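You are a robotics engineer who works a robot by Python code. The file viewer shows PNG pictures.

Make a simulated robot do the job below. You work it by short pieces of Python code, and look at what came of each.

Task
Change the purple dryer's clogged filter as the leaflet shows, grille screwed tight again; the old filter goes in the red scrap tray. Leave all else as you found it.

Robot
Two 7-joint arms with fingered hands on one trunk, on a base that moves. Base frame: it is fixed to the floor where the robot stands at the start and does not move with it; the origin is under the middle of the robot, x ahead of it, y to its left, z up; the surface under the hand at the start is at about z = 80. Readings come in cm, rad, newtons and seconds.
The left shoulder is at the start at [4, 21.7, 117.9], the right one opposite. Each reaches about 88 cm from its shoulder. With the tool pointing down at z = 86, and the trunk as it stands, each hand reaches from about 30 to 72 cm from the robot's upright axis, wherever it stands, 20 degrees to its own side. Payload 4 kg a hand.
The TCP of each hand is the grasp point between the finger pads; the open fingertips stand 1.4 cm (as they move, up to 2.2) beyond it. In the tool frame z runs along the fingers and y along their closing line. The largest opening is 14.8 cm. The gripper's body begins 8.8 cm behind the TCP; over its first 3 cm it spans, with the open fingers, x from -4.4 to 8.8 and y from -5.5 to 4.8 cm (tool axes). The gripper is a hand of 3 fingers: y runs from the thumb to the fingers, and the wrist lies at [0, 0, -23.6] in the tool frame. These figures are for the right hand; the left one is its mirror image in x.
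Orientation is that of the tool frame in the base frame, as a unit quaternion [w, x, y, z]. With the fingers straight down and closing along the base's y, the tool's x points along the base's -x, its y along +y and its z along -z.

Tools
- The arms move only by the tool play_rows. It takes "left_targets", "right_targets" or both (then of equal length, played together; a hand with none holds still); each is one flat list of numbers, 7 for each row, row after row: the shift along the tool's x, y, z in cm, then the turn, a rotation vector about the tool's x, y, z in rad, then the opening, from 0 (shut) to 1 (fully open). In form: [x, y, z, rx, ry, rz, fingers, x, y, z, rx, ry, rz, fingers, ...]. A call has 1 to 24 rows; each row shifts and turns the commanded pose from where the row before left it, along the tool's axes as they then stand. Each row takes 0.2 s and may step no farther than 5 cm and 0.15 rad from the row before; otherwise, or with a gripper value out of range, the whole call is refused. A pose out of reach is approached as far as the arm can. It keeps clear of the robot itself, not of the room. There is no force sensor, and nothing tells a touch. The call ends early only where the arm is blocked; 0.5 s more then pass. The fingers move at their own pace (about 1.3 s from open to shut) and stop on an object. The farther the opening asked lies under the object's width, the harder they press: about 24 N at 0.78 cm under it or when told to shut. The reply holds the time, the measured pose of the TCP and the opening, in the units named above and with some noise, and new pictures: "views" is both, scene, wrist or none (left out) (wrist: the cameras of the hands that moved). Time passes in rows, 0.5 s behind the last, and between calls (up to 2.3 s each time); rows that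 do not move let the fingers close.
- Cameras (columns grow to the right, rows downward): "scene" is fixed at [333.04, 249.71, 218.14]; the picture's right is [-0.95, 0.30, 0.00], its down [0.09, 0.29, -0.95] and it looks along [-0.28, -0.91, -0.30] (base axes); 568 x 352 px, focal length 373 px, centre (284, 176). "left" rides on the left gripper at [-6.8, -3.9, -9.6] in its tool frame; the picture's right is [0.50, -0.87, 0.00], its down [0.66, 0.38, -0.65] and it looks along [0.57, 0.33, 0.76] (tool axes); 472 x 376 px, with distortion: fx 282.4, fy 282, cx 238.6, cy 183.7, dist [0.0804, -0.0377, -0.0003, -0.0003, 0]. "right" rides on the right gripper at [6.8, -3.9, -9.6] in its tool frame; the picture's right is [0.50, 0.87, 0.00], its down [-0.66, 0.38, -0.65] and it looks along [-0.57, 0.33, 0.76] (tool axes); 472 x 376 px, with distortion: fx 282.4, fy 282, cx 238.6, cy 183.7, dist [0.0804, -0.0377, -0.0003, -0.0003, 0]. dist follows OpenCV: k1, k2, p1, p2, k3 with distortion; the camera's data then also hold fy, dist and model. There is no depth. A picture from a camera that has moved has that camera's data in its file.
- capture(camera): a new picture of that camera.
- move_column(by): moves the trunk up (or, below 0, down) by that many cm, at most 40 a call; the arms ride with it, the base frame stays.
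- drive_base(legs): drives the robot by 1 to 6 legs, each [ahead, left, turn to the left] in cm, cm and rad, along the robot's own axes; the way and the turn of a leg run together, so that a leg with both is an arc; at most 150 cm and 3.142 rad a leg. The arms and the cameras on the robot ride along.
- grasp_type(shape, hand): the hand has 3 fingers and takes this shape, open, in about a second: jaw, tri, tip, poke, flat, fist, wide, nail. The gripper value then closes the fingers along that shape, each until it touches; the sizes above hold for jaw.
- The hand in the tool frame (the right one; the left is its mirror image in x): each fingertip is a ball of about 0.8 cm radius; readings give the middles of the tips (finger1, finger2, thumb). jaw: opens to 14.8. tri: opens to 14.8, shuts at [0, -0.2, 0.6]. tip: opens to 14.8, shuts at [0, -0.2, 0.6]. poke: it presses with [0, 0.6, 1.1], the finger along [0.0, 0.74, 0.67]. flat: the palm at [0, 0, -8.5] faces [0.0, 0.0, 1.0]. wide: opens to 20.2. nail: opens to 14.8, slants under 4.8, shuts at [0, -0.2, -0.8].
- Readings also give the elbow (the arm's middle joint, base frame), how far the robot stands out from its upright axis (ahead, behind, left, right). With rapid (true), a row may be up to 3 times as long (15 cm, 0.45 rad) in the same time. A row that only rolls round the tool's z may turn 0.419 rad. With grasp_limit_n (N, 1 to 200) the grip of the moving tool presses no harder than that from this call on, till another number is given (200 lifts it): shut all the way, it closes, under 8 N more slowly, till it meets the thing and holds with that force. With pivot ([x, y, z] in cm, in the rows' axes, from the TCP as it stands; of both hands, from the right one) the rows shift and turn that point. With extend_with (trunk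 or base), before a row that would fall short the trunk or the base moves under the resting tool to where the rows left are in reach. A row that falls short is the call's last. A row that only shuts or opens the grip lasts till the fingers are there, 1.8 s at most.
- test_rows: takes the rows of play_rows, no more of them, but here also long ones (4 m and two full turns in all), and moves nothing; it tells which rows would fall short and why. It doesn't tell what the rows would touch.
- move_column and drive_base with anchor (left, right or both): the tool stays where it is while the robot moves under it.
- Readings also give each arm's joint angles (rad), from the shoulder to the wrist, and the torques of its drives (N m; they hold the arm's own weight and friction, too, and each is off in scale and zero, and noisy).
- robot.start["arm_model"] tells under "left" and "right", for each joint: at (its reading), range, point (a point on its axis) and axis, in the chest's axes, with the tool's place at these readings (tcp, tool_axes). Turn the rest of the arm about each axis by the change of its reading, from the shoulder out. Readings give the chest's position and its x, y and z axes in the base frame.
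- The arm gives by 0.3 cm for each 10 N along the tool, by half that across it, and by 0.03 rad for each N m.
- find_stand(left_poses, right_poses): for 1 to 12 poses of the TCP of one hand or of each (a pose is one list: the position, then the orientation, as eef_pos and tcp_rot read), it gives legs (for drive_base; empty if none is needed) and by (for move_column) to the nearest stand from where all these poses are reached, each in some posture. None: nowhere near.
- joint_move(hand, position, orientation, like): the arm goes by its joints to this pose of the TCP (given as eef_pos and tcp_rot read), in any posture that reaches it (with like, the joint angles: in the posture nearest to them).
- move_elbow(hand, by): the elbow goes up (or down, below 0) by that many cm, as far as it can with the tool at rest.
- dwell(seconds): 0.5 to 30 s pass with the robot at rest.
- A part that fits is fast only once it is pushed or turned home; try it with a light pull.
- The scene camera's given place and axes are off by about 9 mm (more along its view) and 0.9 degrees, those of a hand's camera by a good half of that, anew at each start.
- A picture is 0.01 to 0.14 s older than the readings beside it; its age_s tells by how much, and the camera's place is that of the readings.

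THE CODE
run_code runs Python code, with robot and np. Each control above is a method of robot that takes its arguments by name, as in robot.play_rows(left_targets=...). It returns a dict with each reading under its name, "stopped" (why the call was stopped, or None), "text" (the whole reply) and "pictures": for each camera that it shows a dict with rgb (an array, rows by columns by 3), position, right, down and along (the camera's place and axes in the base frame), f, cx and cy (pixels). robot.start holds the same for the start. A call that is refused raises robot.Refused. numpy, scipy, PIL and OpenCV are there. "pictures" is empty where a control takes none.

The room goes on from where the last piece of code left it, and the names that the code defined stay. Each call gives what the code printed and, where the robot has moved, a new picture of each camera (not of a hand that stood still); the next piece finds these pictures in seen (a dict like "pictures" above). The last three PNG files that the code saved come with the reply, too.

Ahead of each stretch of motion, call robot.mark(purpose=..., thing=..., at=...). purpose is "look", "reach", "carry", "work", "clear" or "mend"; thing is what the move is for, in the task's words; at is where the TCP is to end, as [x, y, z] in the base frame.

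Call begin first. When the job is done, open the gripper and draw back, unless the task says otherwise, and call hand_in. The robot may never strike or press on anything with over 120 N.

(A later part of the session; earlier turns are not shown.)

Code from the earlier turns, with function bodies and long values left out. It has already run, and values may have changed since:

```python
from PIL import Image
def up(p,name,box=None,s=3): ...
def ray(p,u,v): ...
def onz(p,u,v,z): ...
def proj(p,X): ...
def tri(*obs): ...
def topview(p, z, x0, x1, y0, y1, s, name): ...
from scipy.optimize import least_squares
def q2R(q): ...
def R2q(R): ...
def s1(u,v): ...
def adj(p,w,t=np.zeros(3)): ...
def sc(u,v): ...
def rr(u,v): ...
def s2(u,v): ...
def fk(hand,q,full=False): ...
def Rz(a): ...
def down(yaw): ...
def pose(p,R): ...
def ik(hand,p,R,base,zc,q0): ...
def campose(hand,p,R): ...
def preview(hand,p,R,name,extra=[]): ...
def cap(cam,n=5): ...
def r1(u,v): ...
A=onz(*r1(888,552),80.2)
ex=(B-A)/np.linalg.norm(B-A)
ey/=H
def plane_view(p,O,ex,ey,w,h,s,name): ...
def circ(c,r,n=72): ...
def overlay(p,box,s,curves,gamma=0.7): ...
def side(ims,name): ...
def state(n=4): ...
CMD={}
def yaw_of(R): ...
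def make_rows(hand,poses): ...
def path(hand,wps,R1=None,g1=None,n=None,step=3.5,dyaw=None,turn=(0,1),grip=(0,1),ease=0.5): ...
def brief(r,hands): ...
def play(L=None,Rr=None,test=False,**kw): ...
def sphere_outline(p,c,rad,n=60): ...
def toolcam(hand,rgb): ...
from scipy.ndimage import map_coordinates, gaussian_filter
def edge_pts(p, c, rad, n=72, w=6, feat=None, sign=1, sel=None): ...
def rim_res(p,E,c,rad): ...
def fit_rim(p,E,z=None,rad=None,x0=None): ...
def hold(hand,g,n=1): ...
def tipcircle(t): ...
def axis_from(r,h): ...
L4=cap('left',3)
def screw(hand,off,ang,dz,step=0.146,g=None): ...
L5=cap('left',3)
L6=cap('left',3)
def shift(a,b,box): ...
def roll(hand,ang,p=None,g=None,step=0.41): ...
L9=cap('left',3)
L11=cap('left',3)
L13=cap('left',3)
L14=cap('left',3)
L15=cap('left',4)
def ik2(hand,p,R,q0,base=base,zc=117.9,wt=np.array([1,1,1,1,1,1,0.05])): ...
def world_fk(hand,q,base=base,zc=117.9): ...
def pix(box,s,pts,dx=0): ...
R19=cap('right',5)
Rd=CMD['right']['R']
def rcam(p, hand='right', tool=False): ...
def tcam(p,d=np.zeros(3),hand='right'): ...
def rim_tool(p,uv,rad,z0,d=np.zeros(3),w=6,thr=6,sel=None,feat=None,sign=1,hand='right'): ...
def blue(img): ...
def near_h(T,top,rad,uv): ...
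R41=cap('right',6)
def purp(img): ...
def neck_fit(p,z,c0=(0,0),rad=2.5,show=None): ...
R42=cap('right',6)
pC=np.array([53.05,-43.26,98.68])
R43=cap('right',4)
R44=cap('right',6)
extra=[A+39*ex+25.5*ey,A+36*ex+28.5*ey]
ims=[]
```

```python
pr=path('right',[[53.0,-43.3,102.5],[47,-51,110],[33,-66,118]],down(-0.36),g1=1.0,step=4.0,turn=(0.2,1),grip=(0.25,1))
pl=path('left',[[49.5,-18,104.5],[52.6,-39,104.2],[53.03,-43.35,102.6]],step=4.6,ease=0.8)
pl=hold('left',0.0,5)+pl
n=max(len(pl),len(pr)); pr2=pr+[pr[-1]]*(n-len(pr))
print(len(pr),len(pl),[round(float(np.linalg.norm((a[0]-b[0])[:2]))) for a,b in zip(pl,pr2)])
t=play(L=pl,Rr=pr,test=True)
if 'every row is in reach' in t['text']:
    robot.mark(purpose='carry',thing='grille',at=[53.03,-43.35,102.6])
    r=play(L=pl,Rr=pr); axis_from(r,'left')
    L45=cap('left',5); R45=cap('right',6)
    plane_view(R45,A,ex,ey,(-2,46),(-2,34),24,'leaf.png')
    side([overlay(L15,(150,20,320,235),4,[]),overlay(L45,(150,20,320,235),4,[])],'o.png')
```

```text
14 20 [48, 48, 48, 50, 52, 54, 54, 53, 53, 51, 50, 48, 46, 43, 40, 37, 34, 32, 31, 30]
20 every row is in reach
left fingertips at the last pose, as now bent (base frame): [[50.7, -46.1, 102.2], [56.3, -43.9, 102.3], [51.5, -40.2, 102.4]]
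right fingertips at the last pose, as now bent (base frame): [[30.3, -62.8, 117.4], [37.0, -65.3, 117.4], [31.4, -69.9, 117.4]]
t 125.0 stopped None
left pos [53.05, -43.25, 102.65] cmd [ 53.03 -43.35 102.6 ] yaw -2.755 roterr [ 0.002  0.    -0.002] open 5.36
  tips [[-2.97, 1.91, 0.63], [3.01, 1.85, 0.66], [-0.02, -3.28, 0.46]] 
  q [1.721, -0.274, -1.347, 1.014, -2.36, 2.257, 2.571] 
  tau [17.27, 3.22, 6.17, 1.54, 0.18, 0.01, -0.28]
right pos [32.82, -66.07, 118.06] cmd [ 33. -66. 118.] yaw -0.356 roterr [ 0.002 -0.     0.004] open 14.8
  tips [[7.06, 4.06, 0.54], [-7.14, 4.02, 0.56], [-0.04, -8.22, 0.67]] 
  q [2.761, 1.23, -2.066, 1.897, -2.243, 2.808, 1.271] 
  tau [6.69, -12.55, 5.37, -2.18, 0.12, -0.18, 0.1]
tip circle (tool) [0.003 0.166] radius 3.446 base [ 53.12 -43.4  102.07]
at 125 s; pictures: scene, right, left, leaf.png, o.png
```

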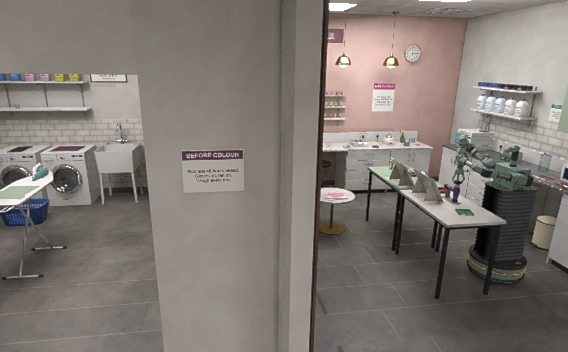

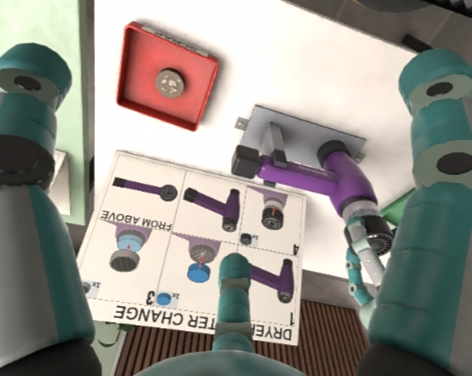

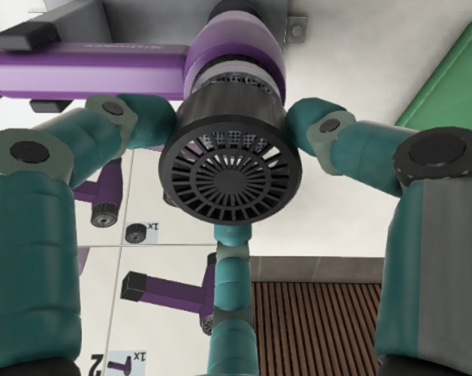

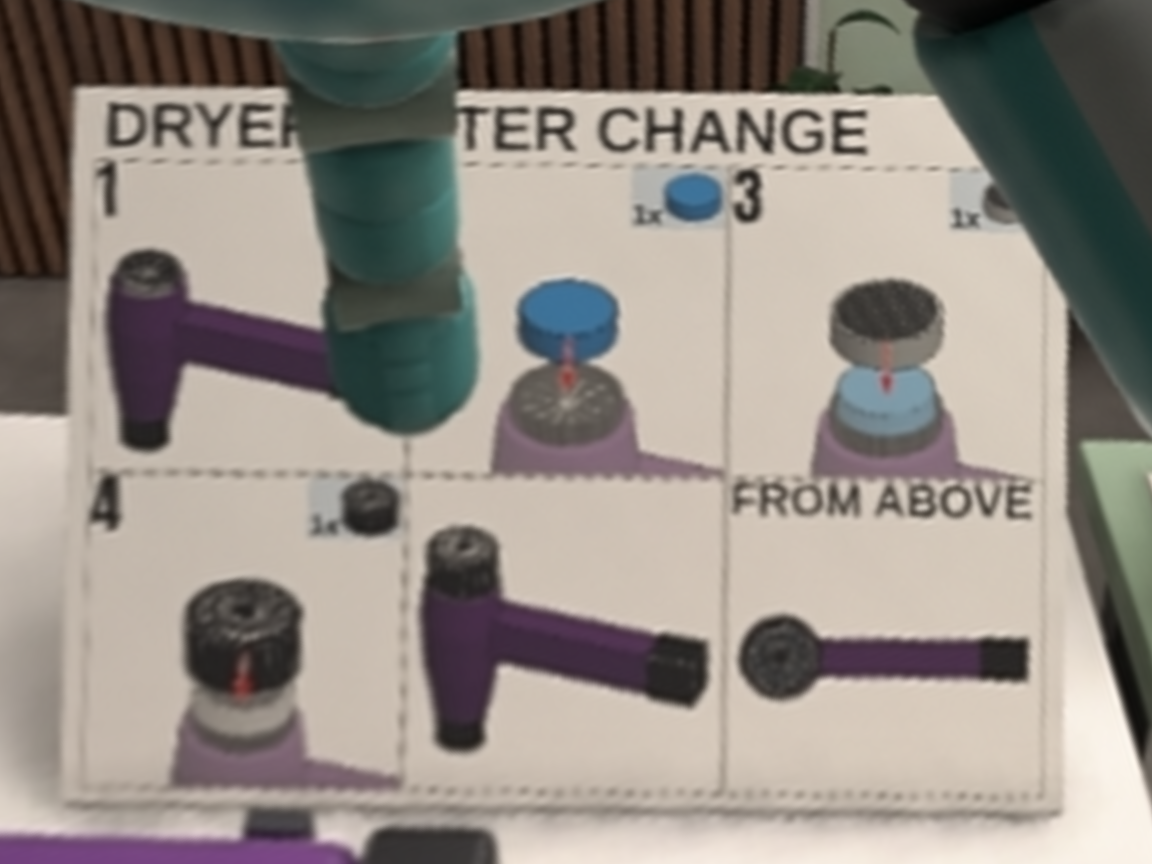

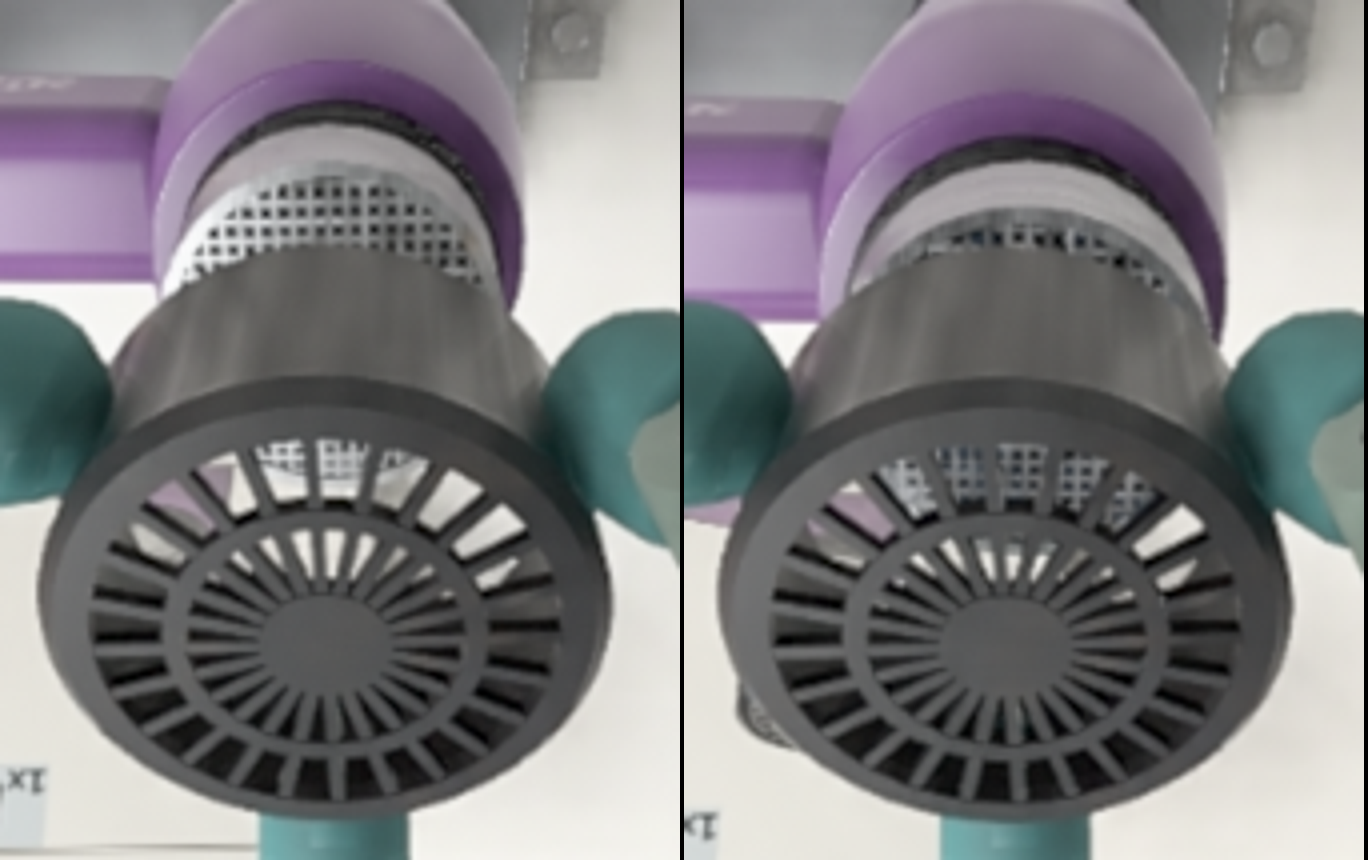

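```python
def neck_fit(p,z,c0=(0,0),rad=2.5,hand='right',vcut=18):
    T=tcam(p,hand=hand); c=np.array([*c0,z])
    for it in range(3):
        vmid=proj(T,[c])[0,1]
        E=edge_pts(T,c,rad,n=120,w=5 if it==0 else 2,feat=purp,sel=lambda q,g:g>3 and q[1]<vmid-vcut)
        x,e,n=fit_rim(T,E,z=z,x0=[c[0],c[1],rad])
        s=least_squares(lambda y:rim_res(T,E,np.array([y[0],y[1],z]),rad),c[:2],loss='soft_l1',f_scale=0.02); c=np.array([*s.x,z])
    return c.round(3),round(float(np.median(abs(s.fun))),3),n,x
def grille_fit(p,rad=2.95):
    T=tcam(p,hand='left'); c=onz(T,232,178,-1.0)
    for it in range(2):
        E=edge_pts(T,c,rad,n=120,w=7 if it==0 else 3,sel=lambda q,g:g>25 and q[1]>165 and abs(q[0]-233)>22)
        x,e,n=fit_rim(T,E,rad=rad,x0=c); c=x
    return x,e,n
for k,p_ in dict(L4=L4,L5=L5,L9=L9,L11=L11,L13=L13,L14=L14,L15=L15,L45=L45).items(): print(k,grille_fit(p_))
for zn in (95.8,96.1):
    print(zn,'L15',neck_fit(L15,104.75-zn,c0=(-0.3,-0.1),hand='left'),'L45',neck_fit(L45,102.7-zn,c0=(-0.3,-0.1),hand='left'))
side([overlay(L13,(150,20,320,150),5,[]),overlay(L14,(150,20,320,150),5,[])],'o.png')
```

```text
L4 (array([-0.397,  0.069, -0.734]), 0.006, 56)
L5 (array([-0.42 ,  0.08 , -0.735]), 0.005, 40)
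L9 (array([-0.564,  0.004, -0.562]), 0.007, 53)
L11 (array([-0.6  , -0.045, -0.503]), 0.004, 39)
L13 (array([-0.444, -0.003, -0.485]), 0.005, 53)
L14 (array([-0.464,  0.098, -0.55 ]), 0.009, 45)
L15 (array([-0.441,  0.119, -0.51 ]), 0.005, 55)
L45 (array([-0.457,  0.165, -0.534]), 0.006, 50)
95.8 L15 (array([-0.509,  0.075,  8.95 ]), 0.012, 42, array([-0.42 ,  0.116,  2.588])) L45 (array([-0.583, -0.03 ,  6.9  ]), 0.02, 40, array([-0.413,  0.069,  2.674]))
96.1 L15 (array([-0.57 ,  0.024,  8.65 ]), 0.011, 42, array([-0.511,  0.051,  2.558])) L45 (array([-0.543, -0.142,  6.6  ]), 0.013, 18, array([-0.292,  0.423,  3.102]))
at 125 s; pictures: o.png
```

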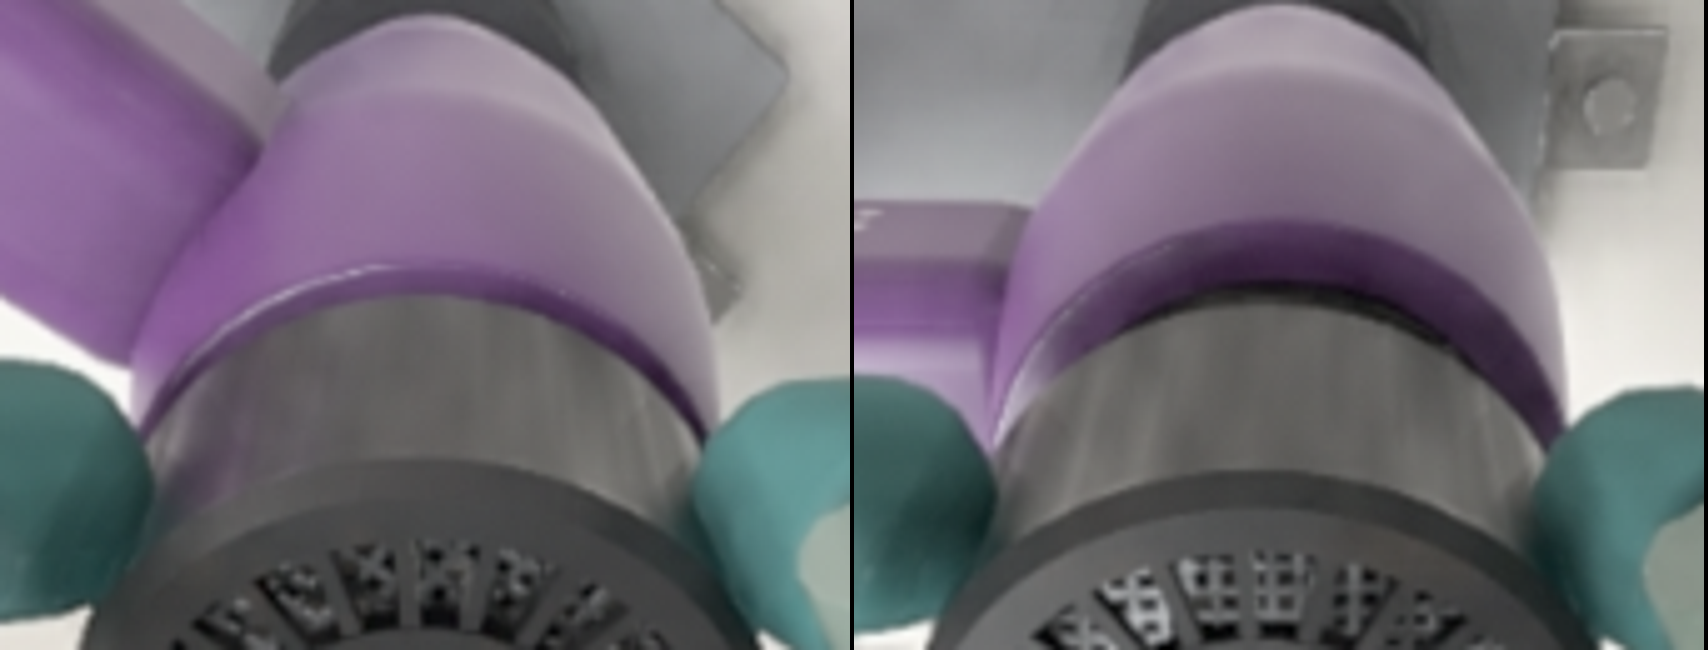

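```python
RL=CMD['left']['R']; pG=CMD['left']['p']+RL@np.array([-0.06,-0.19,0]); print(pG)
robot.mark(purpose='carry',thing='grille',at=[float(pG[0]),float(pG[1]),99.0])
pl=[(np.array([pG[0],pG[1],z]),RL,0.0) for z in(102.0,101.4,100.9,100.5,100.1,99.8,99.6)]
r=play(L=pl); axis_from(r,'left')
L46=cap('left',5); R46=cap('right',4)
print(grille_fit(L46))
side([overlay(L14,(150,20,320,235),4,[]),overlay(L46,(150,20,320,235),4,[])],'o.png')
side([overlay(R45,(310,130,410,270),5,[]),overlay(R46,(310,130,410,270),5,[])],'o2.png')
```

```text
[ 52.90251337 -43.19687535 102.6       ]
t 126.9 stopped None
left pos [52.64, -43.15, 99.95] cmd [ 52.9 -43.2  99.6] yaw -2.755 roterr [ 0.002  0.    -0.002] open 5.36
  tips [[-2.97, 1.91, 0.63], [3.01, 1.85, 0.66], [-0.02, -3.28, 0.46]] 
  q [1.658, -0.257, -1.354, 1.079, -2.382, 2.224, 2.627] 
  tau [16.84, 2.17, 6.47, 1.23, 0.12, 0.08, -0.14]
tip circle (tool) [0.003 0.166] radius 3.446 base [ 52.71 -43.3   99.37]
(array([-0.45 ,  0.174, -0.533]), 0.006, 43)
at 127 s; pictures: scene, left, o.png, o2.png
```

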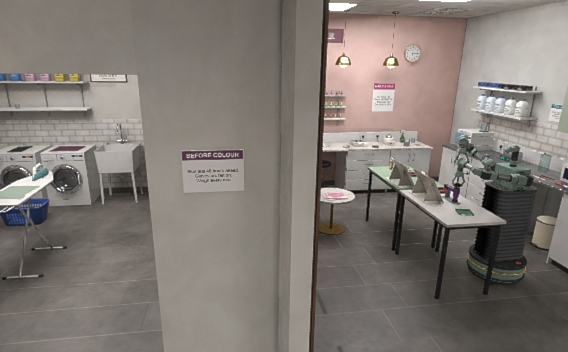

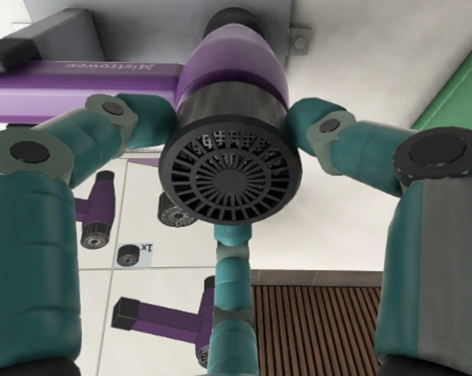

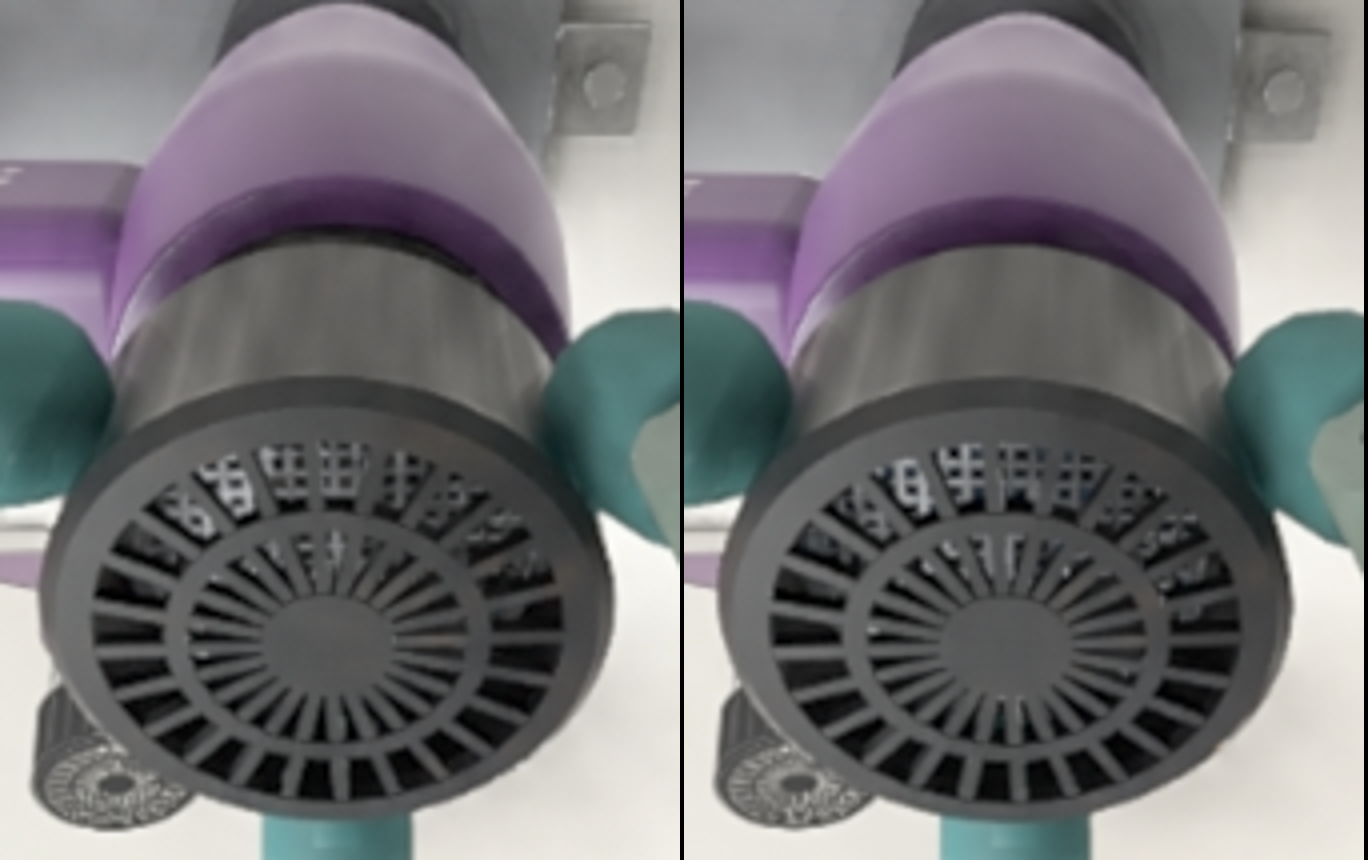

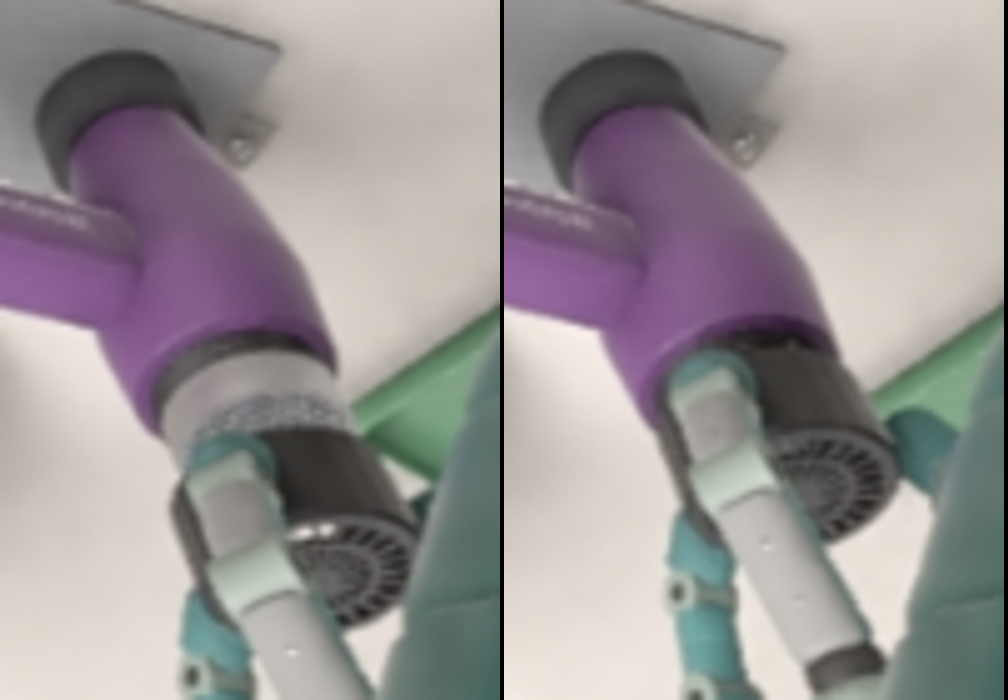

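```python
offL=np.array([0.0,0.16,0])
robot.mark(purpose='work',thing='grille',at=[52.95,-43.35,98.6])
pl=[(np.array([pG[0]+0.04,pG[1],z]),RL,0.0) for z in(99.3,99.05,98.85,98.85)]
r=play(L=pl); L47=cap('left',3); print(grille_fit(L47))
pl=screw('left',offL,-5.55,-0.27)
t=play(L=pl[1::2],test=True)
r=play(L=pl); axis_from(r,'left')
L48=cap('left',4); R48=cap('right',4); print(grille_fit(L48))
side([overlay(L47,(150,20,320,235),3,[]),overlay(L48,(150,20,320,235),3,[]),overlay(L13,(150,20,320,235),3,[])],'o.png')
side([overlay(R46,(310,130,410,270),5,[]),overlay(R48,(310,130,410,270),5,[])],'o2.png')
```

```text
t 127.7 stopped None
left pos [52.75, -43.25, 99.39] cmd [ 52.94 -43.2   98.85] yaw -2.757 roterr [-0.001 -0.006 -0.004] open 5.38
  tips [[-2.97, 1.91, 0.63], [3.0, 1.85, 0.45], [-0.02, -3.28, 0.46]] 
  q [1.648, -0.26, -1.358, 1.08, -2.389, 2.213, 2.635] 
  tau [15.31, 1.31, 4.92, 1.61, 0.32, 0.13, -0.17]
(array([-0.438,  0.192, -0.573]), 0.006, 42)
19 every row is in reach
left fingertips at the last pose, as now bent (base frame): [[53.5, -46.6, 98.3], [55.3, -40.9, 98.4], [49.5, -42.2, 98.4]]
t 136.5 stopped None
left pos [52.6, -43.06, 98.68] cmd [ 52.86 -43.28  98.58] yaw -2.020 roterr [-0.002 -0.004  0.   ] open 5.44
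  tips [[-2.97, 1.91, 0.63], [3.02, 1.85, 0.49], [0.0, -3.2, 0.51]] 
  q [1.873, -0.255, -1.756, 1.084, -1.751, 1.785, -2.73] 
  tau [16.35, 4.21, 4.9, -1.19, 0.25, 0.23, -0.32]
tip circle (tool) [0.008 0.223] radius 3.423 base [ 52.81 -43.15  98.14]
(array([-0.477,  0.177, -0.55 ]), 0.006, 54)
at 137 s; pictures: scene, left, o.png, o2.png
```

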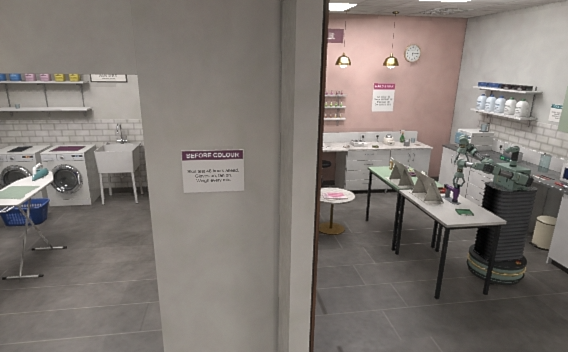

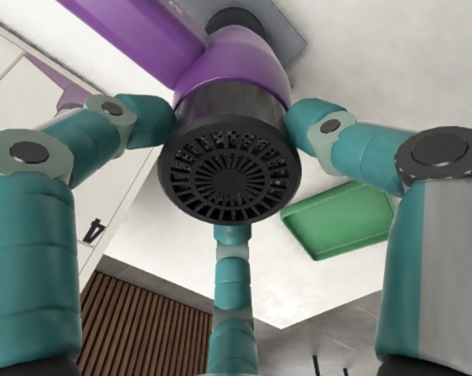

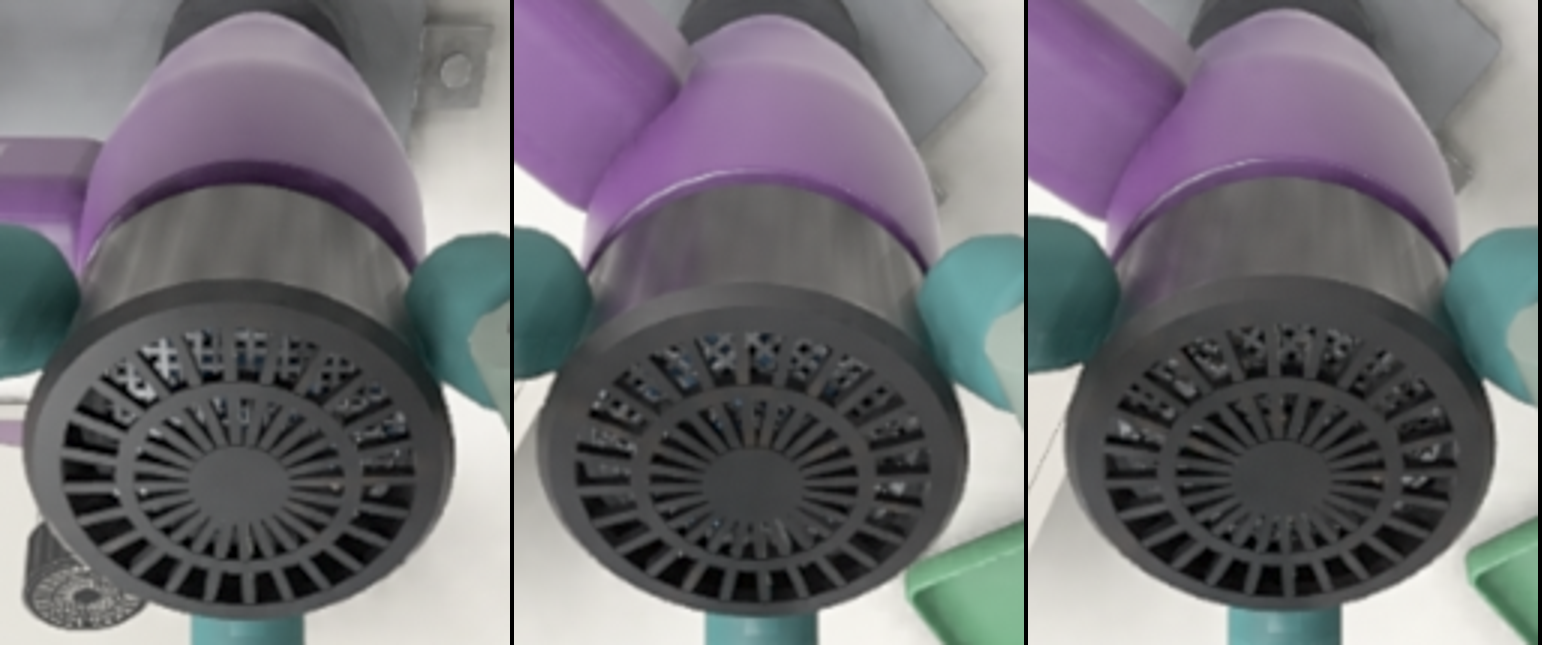

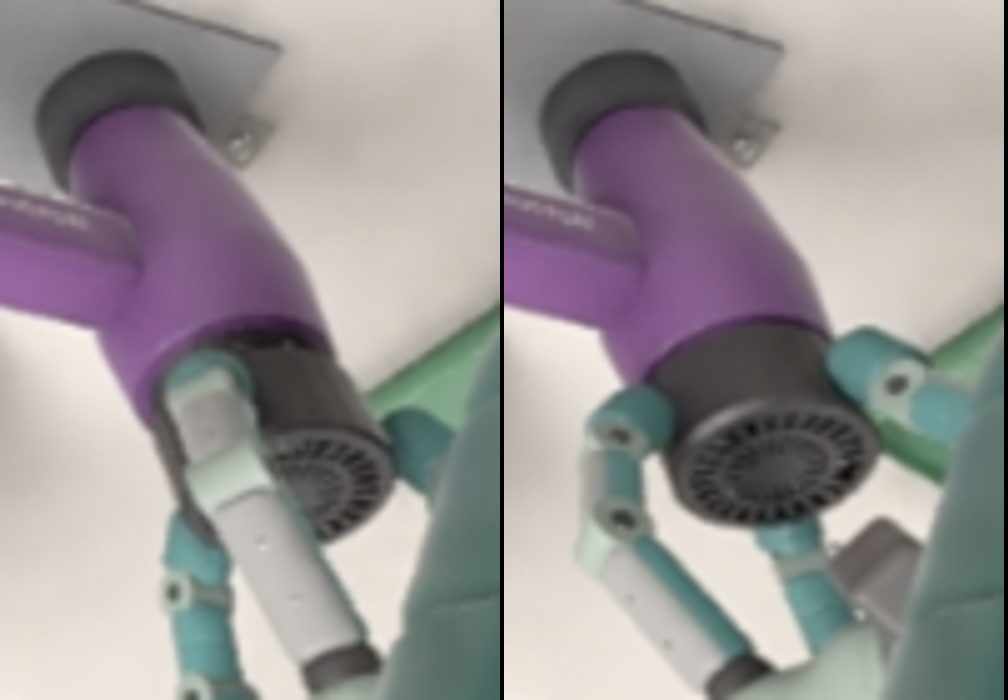

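```python
robot.mark(purpose='work',thing='grille',at=[53.03,-43.36,98.2])
c=CMD['left']; p2=np.array([53.03,-43.36,98.45])
pl=[(c['p'],c['R'],0.55),(p2,c['R'],0.55)]+roll('left',5.6,p=p2,g=0.55)
r=play(L=pl)
L49=cap('left',3); print(grille_fit(L49))
r=play(L=hold('left',0.0),grasp_limit_n=200)
c_,rad,w=axis_from(r,'left')
L50=cap('left',3); print(grille_fit(L50))
side([overlay(L49,(150,20,320,235),3,[]),overlay(L50,(150,20,320,235),3,[]),overlay(L6,(150,20,320,235),3,[])],'o.png')
```

```text
t 141.3 stopped None
left pos [52.83, -43.34, 98.5] cmd [ 53.03 -43.36  98.45] yaw -2.696 roterr [0.001 0.004 0.007] open 8.14
  tips [[-4.22, 2.47, 0.64], [4.12, 2.36, 0.58], [0.07, -4.86, 0.59]] 
  q [1.637, -0.264, -1.37, 1.065, -2.379, 2.197, 2.695] 
  tau [17.24, 2.07, 6.21, 1.02, 0.09, 0.0, -0.29]
(array([-0.404, -0.001, -0.768]), 0.004, 43)
t 143.0 stopped None
left pos [52.87, -43.29, 98.45] cmd [ 53.03 -43.36  98.45] yaw -2.700 roterr [0.003 0.007 0.003] open 5.36
  tips [[-3.12, 1.79, 0.45], [2.96, 1.75, 0.6], [-0.02, -3.46, 0.57]] 
  q [1.635, -0.264, -1.372, 1.065, -2.377, 2.196, 2.691] 
  tau [18.22, 1.42, 6.72, 1.25, 0.11, -0.15, -0.18]
tip circle (tool) [-0.091  0.038] radius 3.499 base [ 52.8  -43.36  97.91]
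(array([-0.462,  0.031, -0.83 ]), 0.006, 43)
at 143 s; pictures: scene, left, o.png
```

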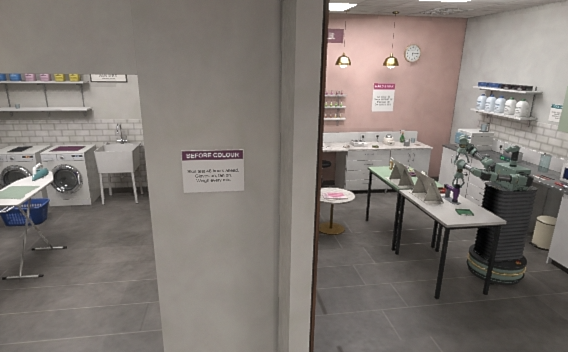

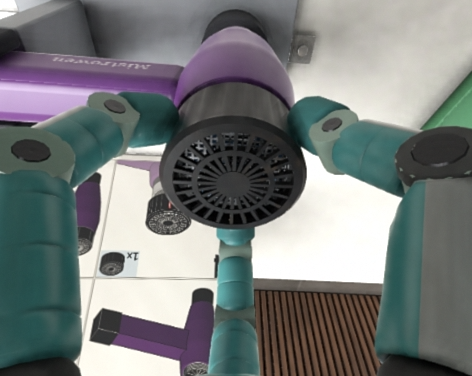

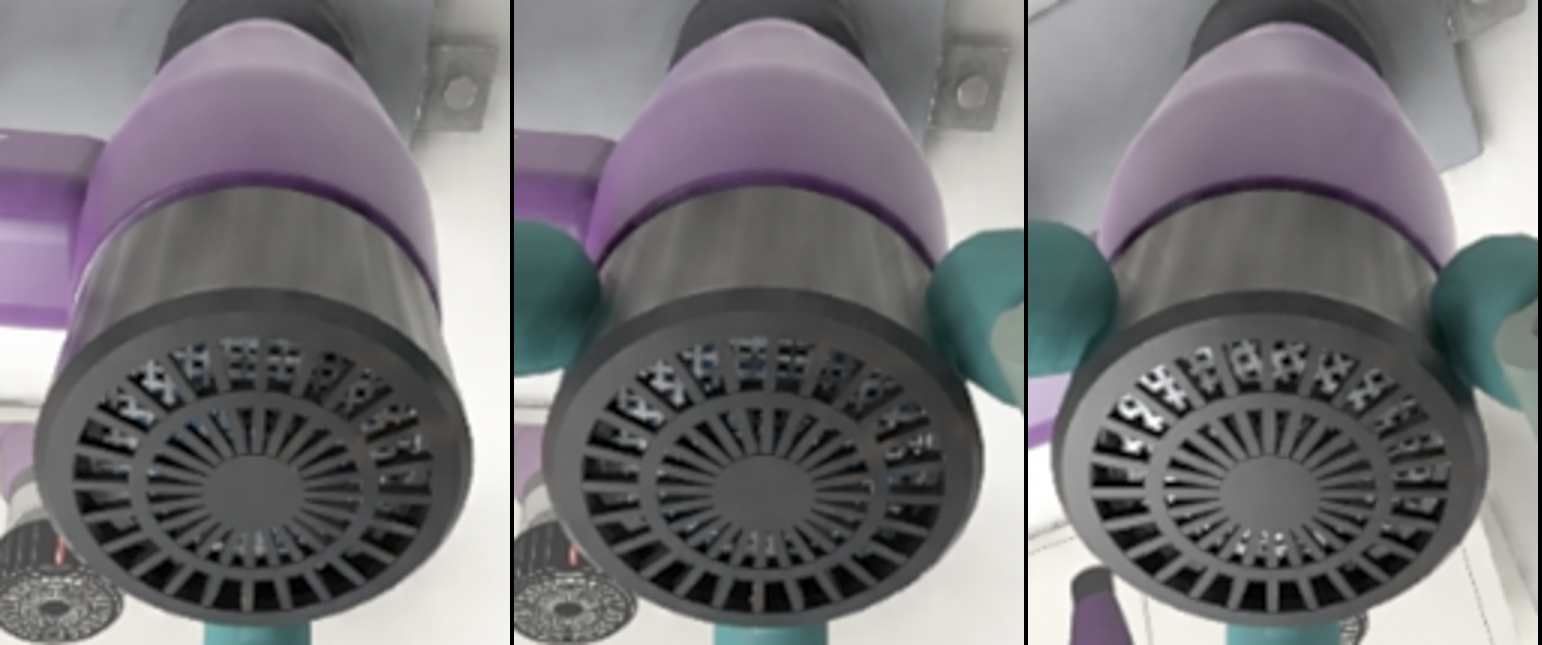

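```python
offL=np.array([-0.04,0.035,0])
robot.mark(purpose='work',thing='grille',at=[53.03,-43.36,98.2])
r=play(L=screw('left',offL,-4.3,-0.23)); axis_from(r,'left')
L51=cap('left',4); print(grille_fit(L51))
def spoke_phase(p):
    T=tcam(p,hand='left'); c=grille_fit(p)[0]; img=np.asarray(p['rgb']).astype(float).mean(2); a=np.linspace(0,2*np.pi,720,endpoint=False); s=0
    for rad in(1.75,1.9,2.05):
        uv=proj(T,c+[0,0,-0.12]+rad*np.stack([np.cos(a),np.sin(a),0*a],1)); v=map_coordinates(img,[uv[:,1],uv[:,0]],order=1); far=uv[:,1]>proj(T,[c])[0,1]
        s=s+((v-v[far].mean())*far*np.exp(-24j*a)).sum()
    return round(float(np.degrees(-np.angle(s)/24)),2)
print('spoke phase (deg, of 15)',spoke_phase(L50),spoke_phase(L51))
side([overlay(L50,(150,20,320,235),3,[]),overlay(L51,(150,20,320,235),3,[]),overlay(L5,(150,20,320,235),3,[])],'o.png')
```

```text
t 150.0 stopped None
left pos [52.72, -43.23, 98.3] cmd [ 52.96 -43.41  98.22] yaw -0.713 roterr [-0.001 -0.002  0.007] open 5.47
  tips [[-3.11, 1.63, 0.51], [2.96, 1.75, 0.6], [-0.02, -3.46, 0.57]] 
  q [1.845, -0.253, -1.724, 1.082, -1.803, 1.81, -1.428] 
  tau [16.61, 3.87, 5.03, -0.77, 0.37, 0.34, -0.3]
tip circle (tool) [-0.042  0.01 ] radius 3.47 base [ 52.76 -43.25  97.74]
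(array([-0.502, -0.023, -0.837]), 0.004, 57)
spoke phase (deg, of 15) 2.85 2.57
at 150 s; pictures: scene, left, o.png
```

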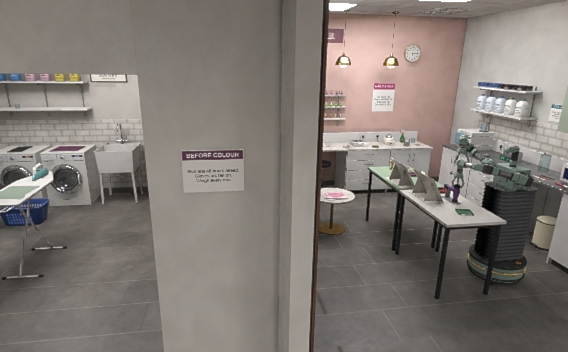

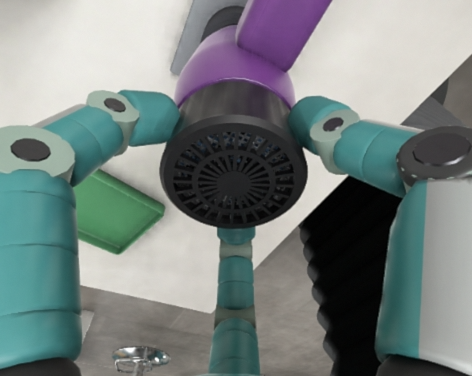

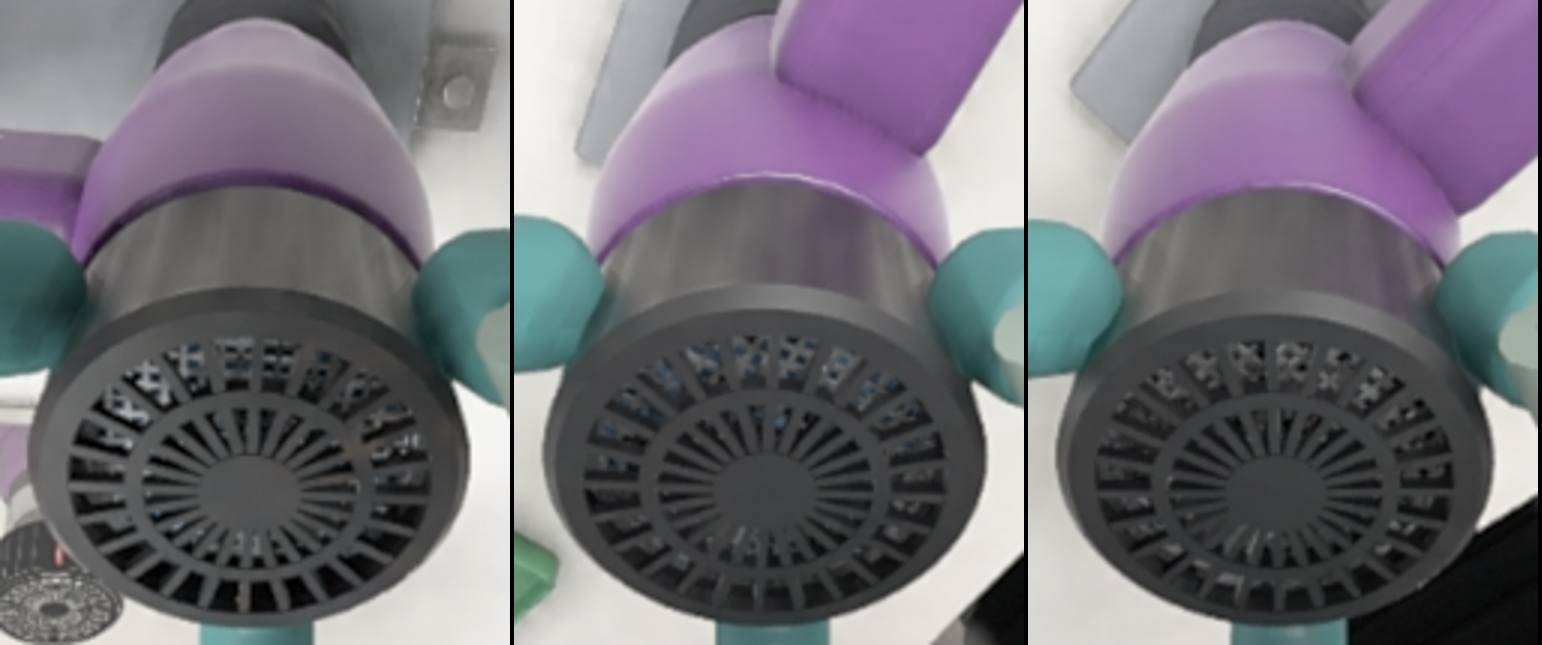

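```python
robot.mark(purpose='work',thing='grille',at=[53.0,-43.36,98.15])
r=play(L=screw('left',offL,-1.4,-0.07)); axis_from(r,'left')
L52=cap('left',4); print(grille_fit(L52),'phase',spoke_phase(L52))
side([overlay(L4,(150,50,320,170),5,[]),overlay(L52,(150,50,320,170),5,[])],'o.png')
```

```text
t 152.4 stopped None
left pos [52.77, -43.25, 98.19] cmd [ 53.   -43.36  98.15] yaw -2.115 roterr [ 0.    -0.     0.005] open 5.46
  tips [[-3.11, 1.63, 0.51], [2.96, 1.75, 0.6], [-0.02, -3.46, 0.57]] 
  q [1.871, -0.258, -1.773, 1.079, -1.731, 1.766, -2.822] 
  tau [16.57, 3.86, 5.25, -1.17, 0.23, 0.46, -0.29]
tip circle (tool) [-0.042  0.01 ] radius 3.47 base [ 52.76 -43.29  97.63]
(array([-0.491,  0.005, -0.838]), 0.005, 57) phase 3.87
at 152 s; pictures: scene, left, o.png
```

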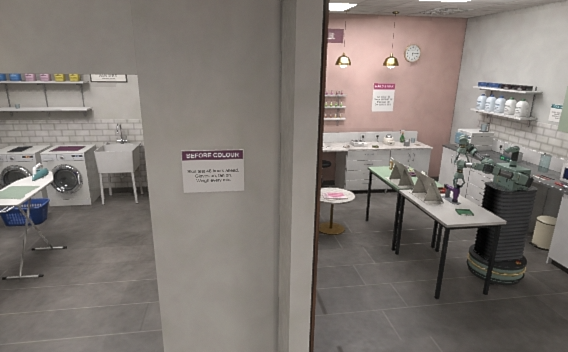

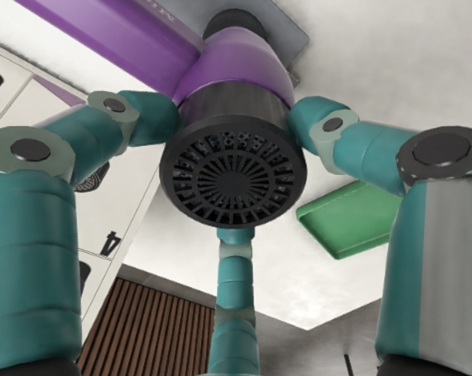

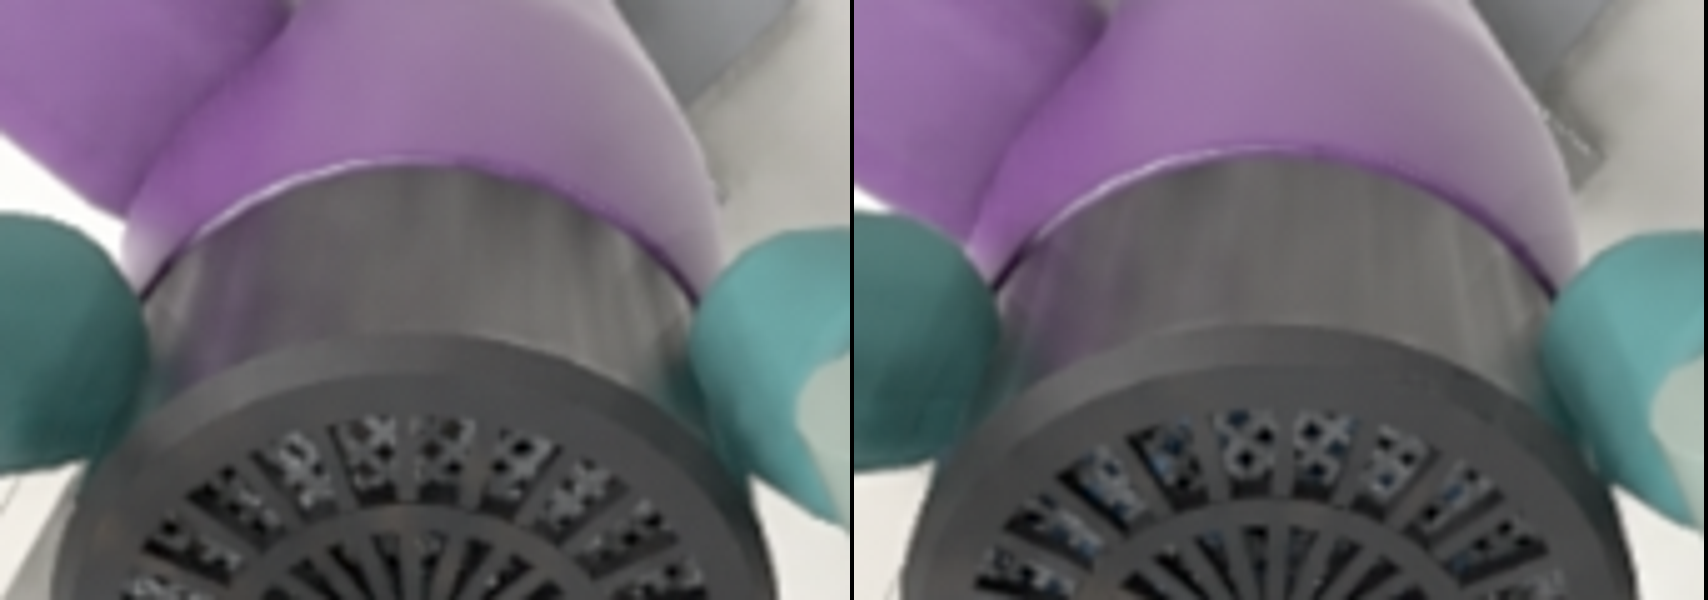

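```python
robot.mark(purpose='work',thing='grille',at=[53.02,-43.37,98.1])
c=CMD['left']; p2=np.array([53.02,-43.38,98.15])
pl=[(c['p'],c['R'],0.53)]+roll('left',2.85,p=p2,g=0.53)
pl+=[(p2,pl[-1][1],0.0)]
r=play(L=pl); c_,rad,w=axis_from(r,'left')
offL=np.array([*c_,0])*0.7
L53=cap('left',4); ph0=spoke_phase(L53); print(grille_fit(L53),'phase',ph0)
for i in range(4):
    r=play(L=screw('left',offL,-0.55,-0.02,step=0.12))
    Lx=cap('left',3); ph=spoke_phase(Lx); t7=r['left_joint torques'][6]
    print('  step',i,'tau7',t7,'phase',ph)
    if t7<-0.55 or abs((ph-ph0+7.5)%15-7.5)>2.5: break
L54=Lx; R54=cap('right',4)
side([overlay(L53,(150,20,320,235),4,[]),overlay(L54,(150,20,320,235),4,[])],'o.png')
print('battery shift',shift(R48,R54,(228,140,265,180)))
```

```text
t 156.7 stopped None
left pos [52.77, -43.17, 98.14] cmd [ 53.02 -43.38  98.15] yaw 0.732 roterr [0.002 0.005 0.002] open 5.5
  tips [[-2.85, 1.61, 0.54], [2.96, 1.75, 0.6], [-0.01, -3.68, 0.59]] 
  q [1.782, -0.25, -1.635, 1.073, -1.946, 1.904, -0.016] 
  tau [17.03, 3.53, 6.86, -0.2, 0.12, -0.2, -0.28]
tip circle (tool) [ 0.101 -0.213] radius 3.468 base [ 52.83 -43.39  97.56]
(array([-0.372, -0.192, -0.914]), 0.009, 54) phase 1.99
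t 158.2 stopped None
left pos [52.94, -43.2, 97.99] cmd [ 53.11 -43.38  98.13] yaw 0.180 roterr [0.006 0.003 0.   ] open 5.51
  tips [[-2.82, 1.64, 0.44], [2.9, 1.7, 0.55], [-0.03, -3.6, 0.46]] 
  q [1.808, -0.26, -1.682, 1.059, -1.881, 1.866, -0.56] 
  tau [18.01, 2.24, 6.05, -0.56, 0.33, -0.15, -0.28]
  step 0 tau7 -0.28 phase 3.03
t 160.1 stopped None
left pos [52.97, -43.33, 98.02] cmd [ 53.19 -43.42  98.11] yaw -0.362 roterr [0.007 0.003 0.008] open 5.52
  tips [[-2.82, 1.64, 0.44], [2.9, 1.7, 0.55], [-0.03, -3.6, 0.46]] 
  q [1.829, -0.262, -1.719, 1.058, -1.827, 1.831, -1.098] 
  tau [19.14, 4.84, 6.17, 0.11, 0.29, 0.32, -0.3]
  step 1 tau7 -0.3 phase -4.93
battery shift (array([-0.08, -0.17], dtype=float32), 0.996)
at 160 s; pictures: scene, left, o.png
```

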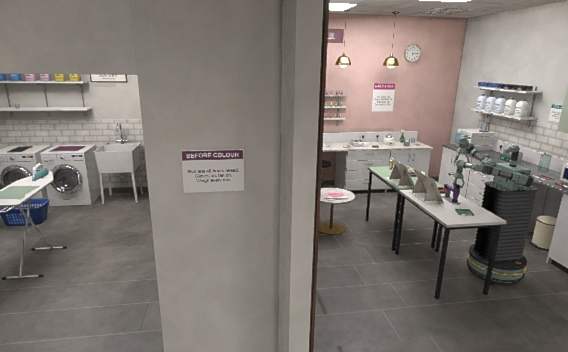

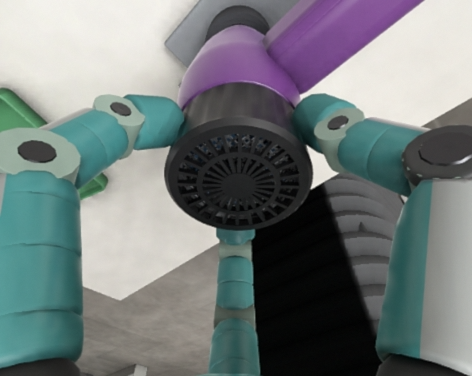

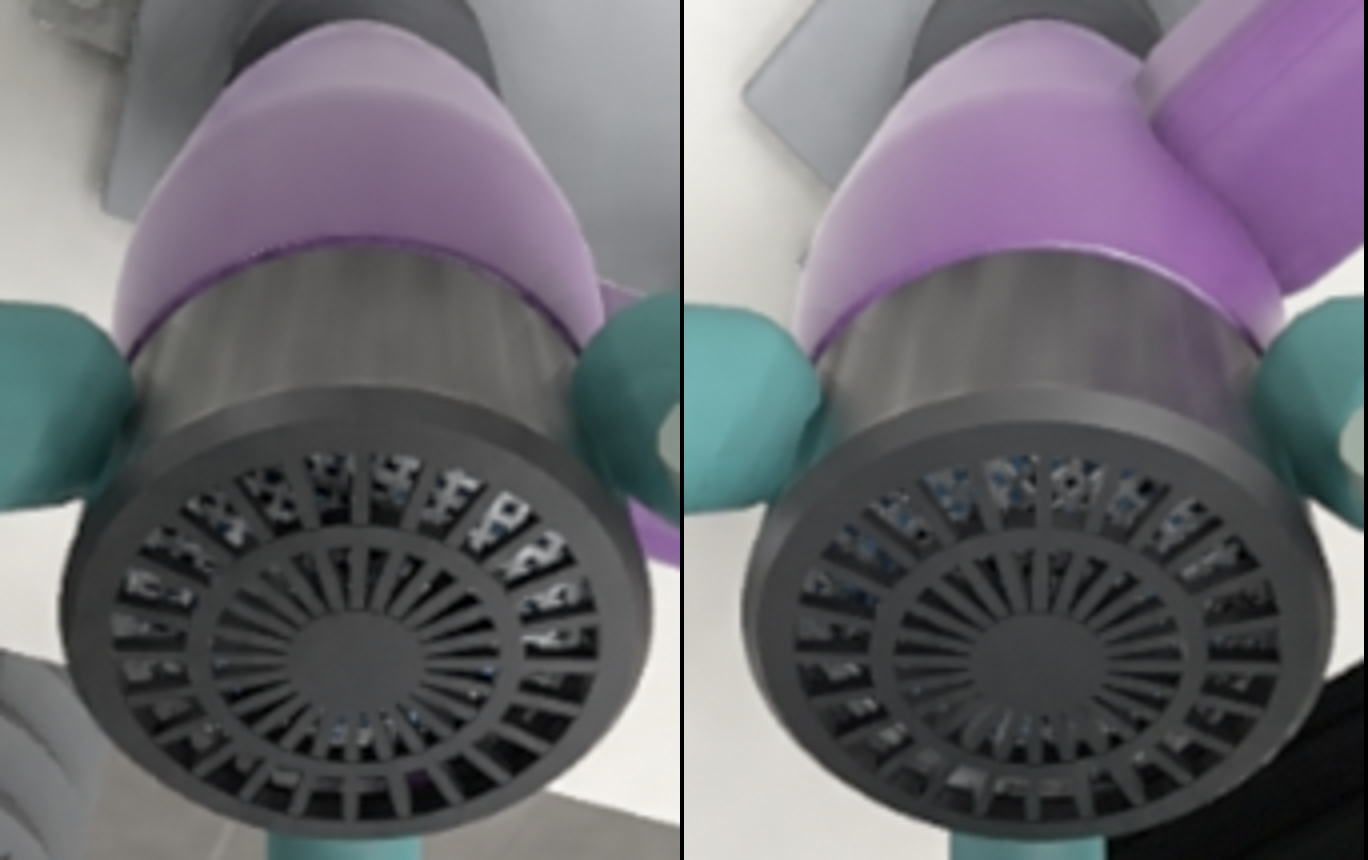

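```python
robot.mark(purpose='work',thing='grille',at=[53.2,-43.5,98.1])
pics=[L54]
for i in range(4):
    r=play(L=screw('left',offL,-0.4,-0.01,step=0.11))
    Lx=cap('left',3); pics.append(Lx); t7=r['left_joint torques'][6]
    print('  step',i,'tau7',t7)
    if t7<-0.48: break
R55=cap('right',4)
side([overlay(p_,(155,60,320,240),3,[],gamma=0.55) for p_ in pics[-3:]],'o.png')
print('battery shift',shift(R48,R55,(228,140,265,180)))
```

```text
t 161.5 stopped None
left pos [53.05, -43.26, 98.16] cmd [ 53.22 -43.48  98.1 ] yaw -0.756 roterr [0.009 0.001 0.014] open 5.51
  tips [[-2.72, 1.76, 0.49], [3.1, 1.54, 0.63], [-0.03, -3.6, 0.46]] 
  q [1.827, -0.269, -1.717, 1.044, -1.833, 1.84, -1.501] 
  tau [19.37, 2.59, 7.25, -0.76, 0.74, 0.13, -0.5]
  step 0 tau7 -0.5
battery shift (array([-0.09, -0.37], dtype=float32), 0.985)
at 161 s; pictures: scene, left, o.png
```

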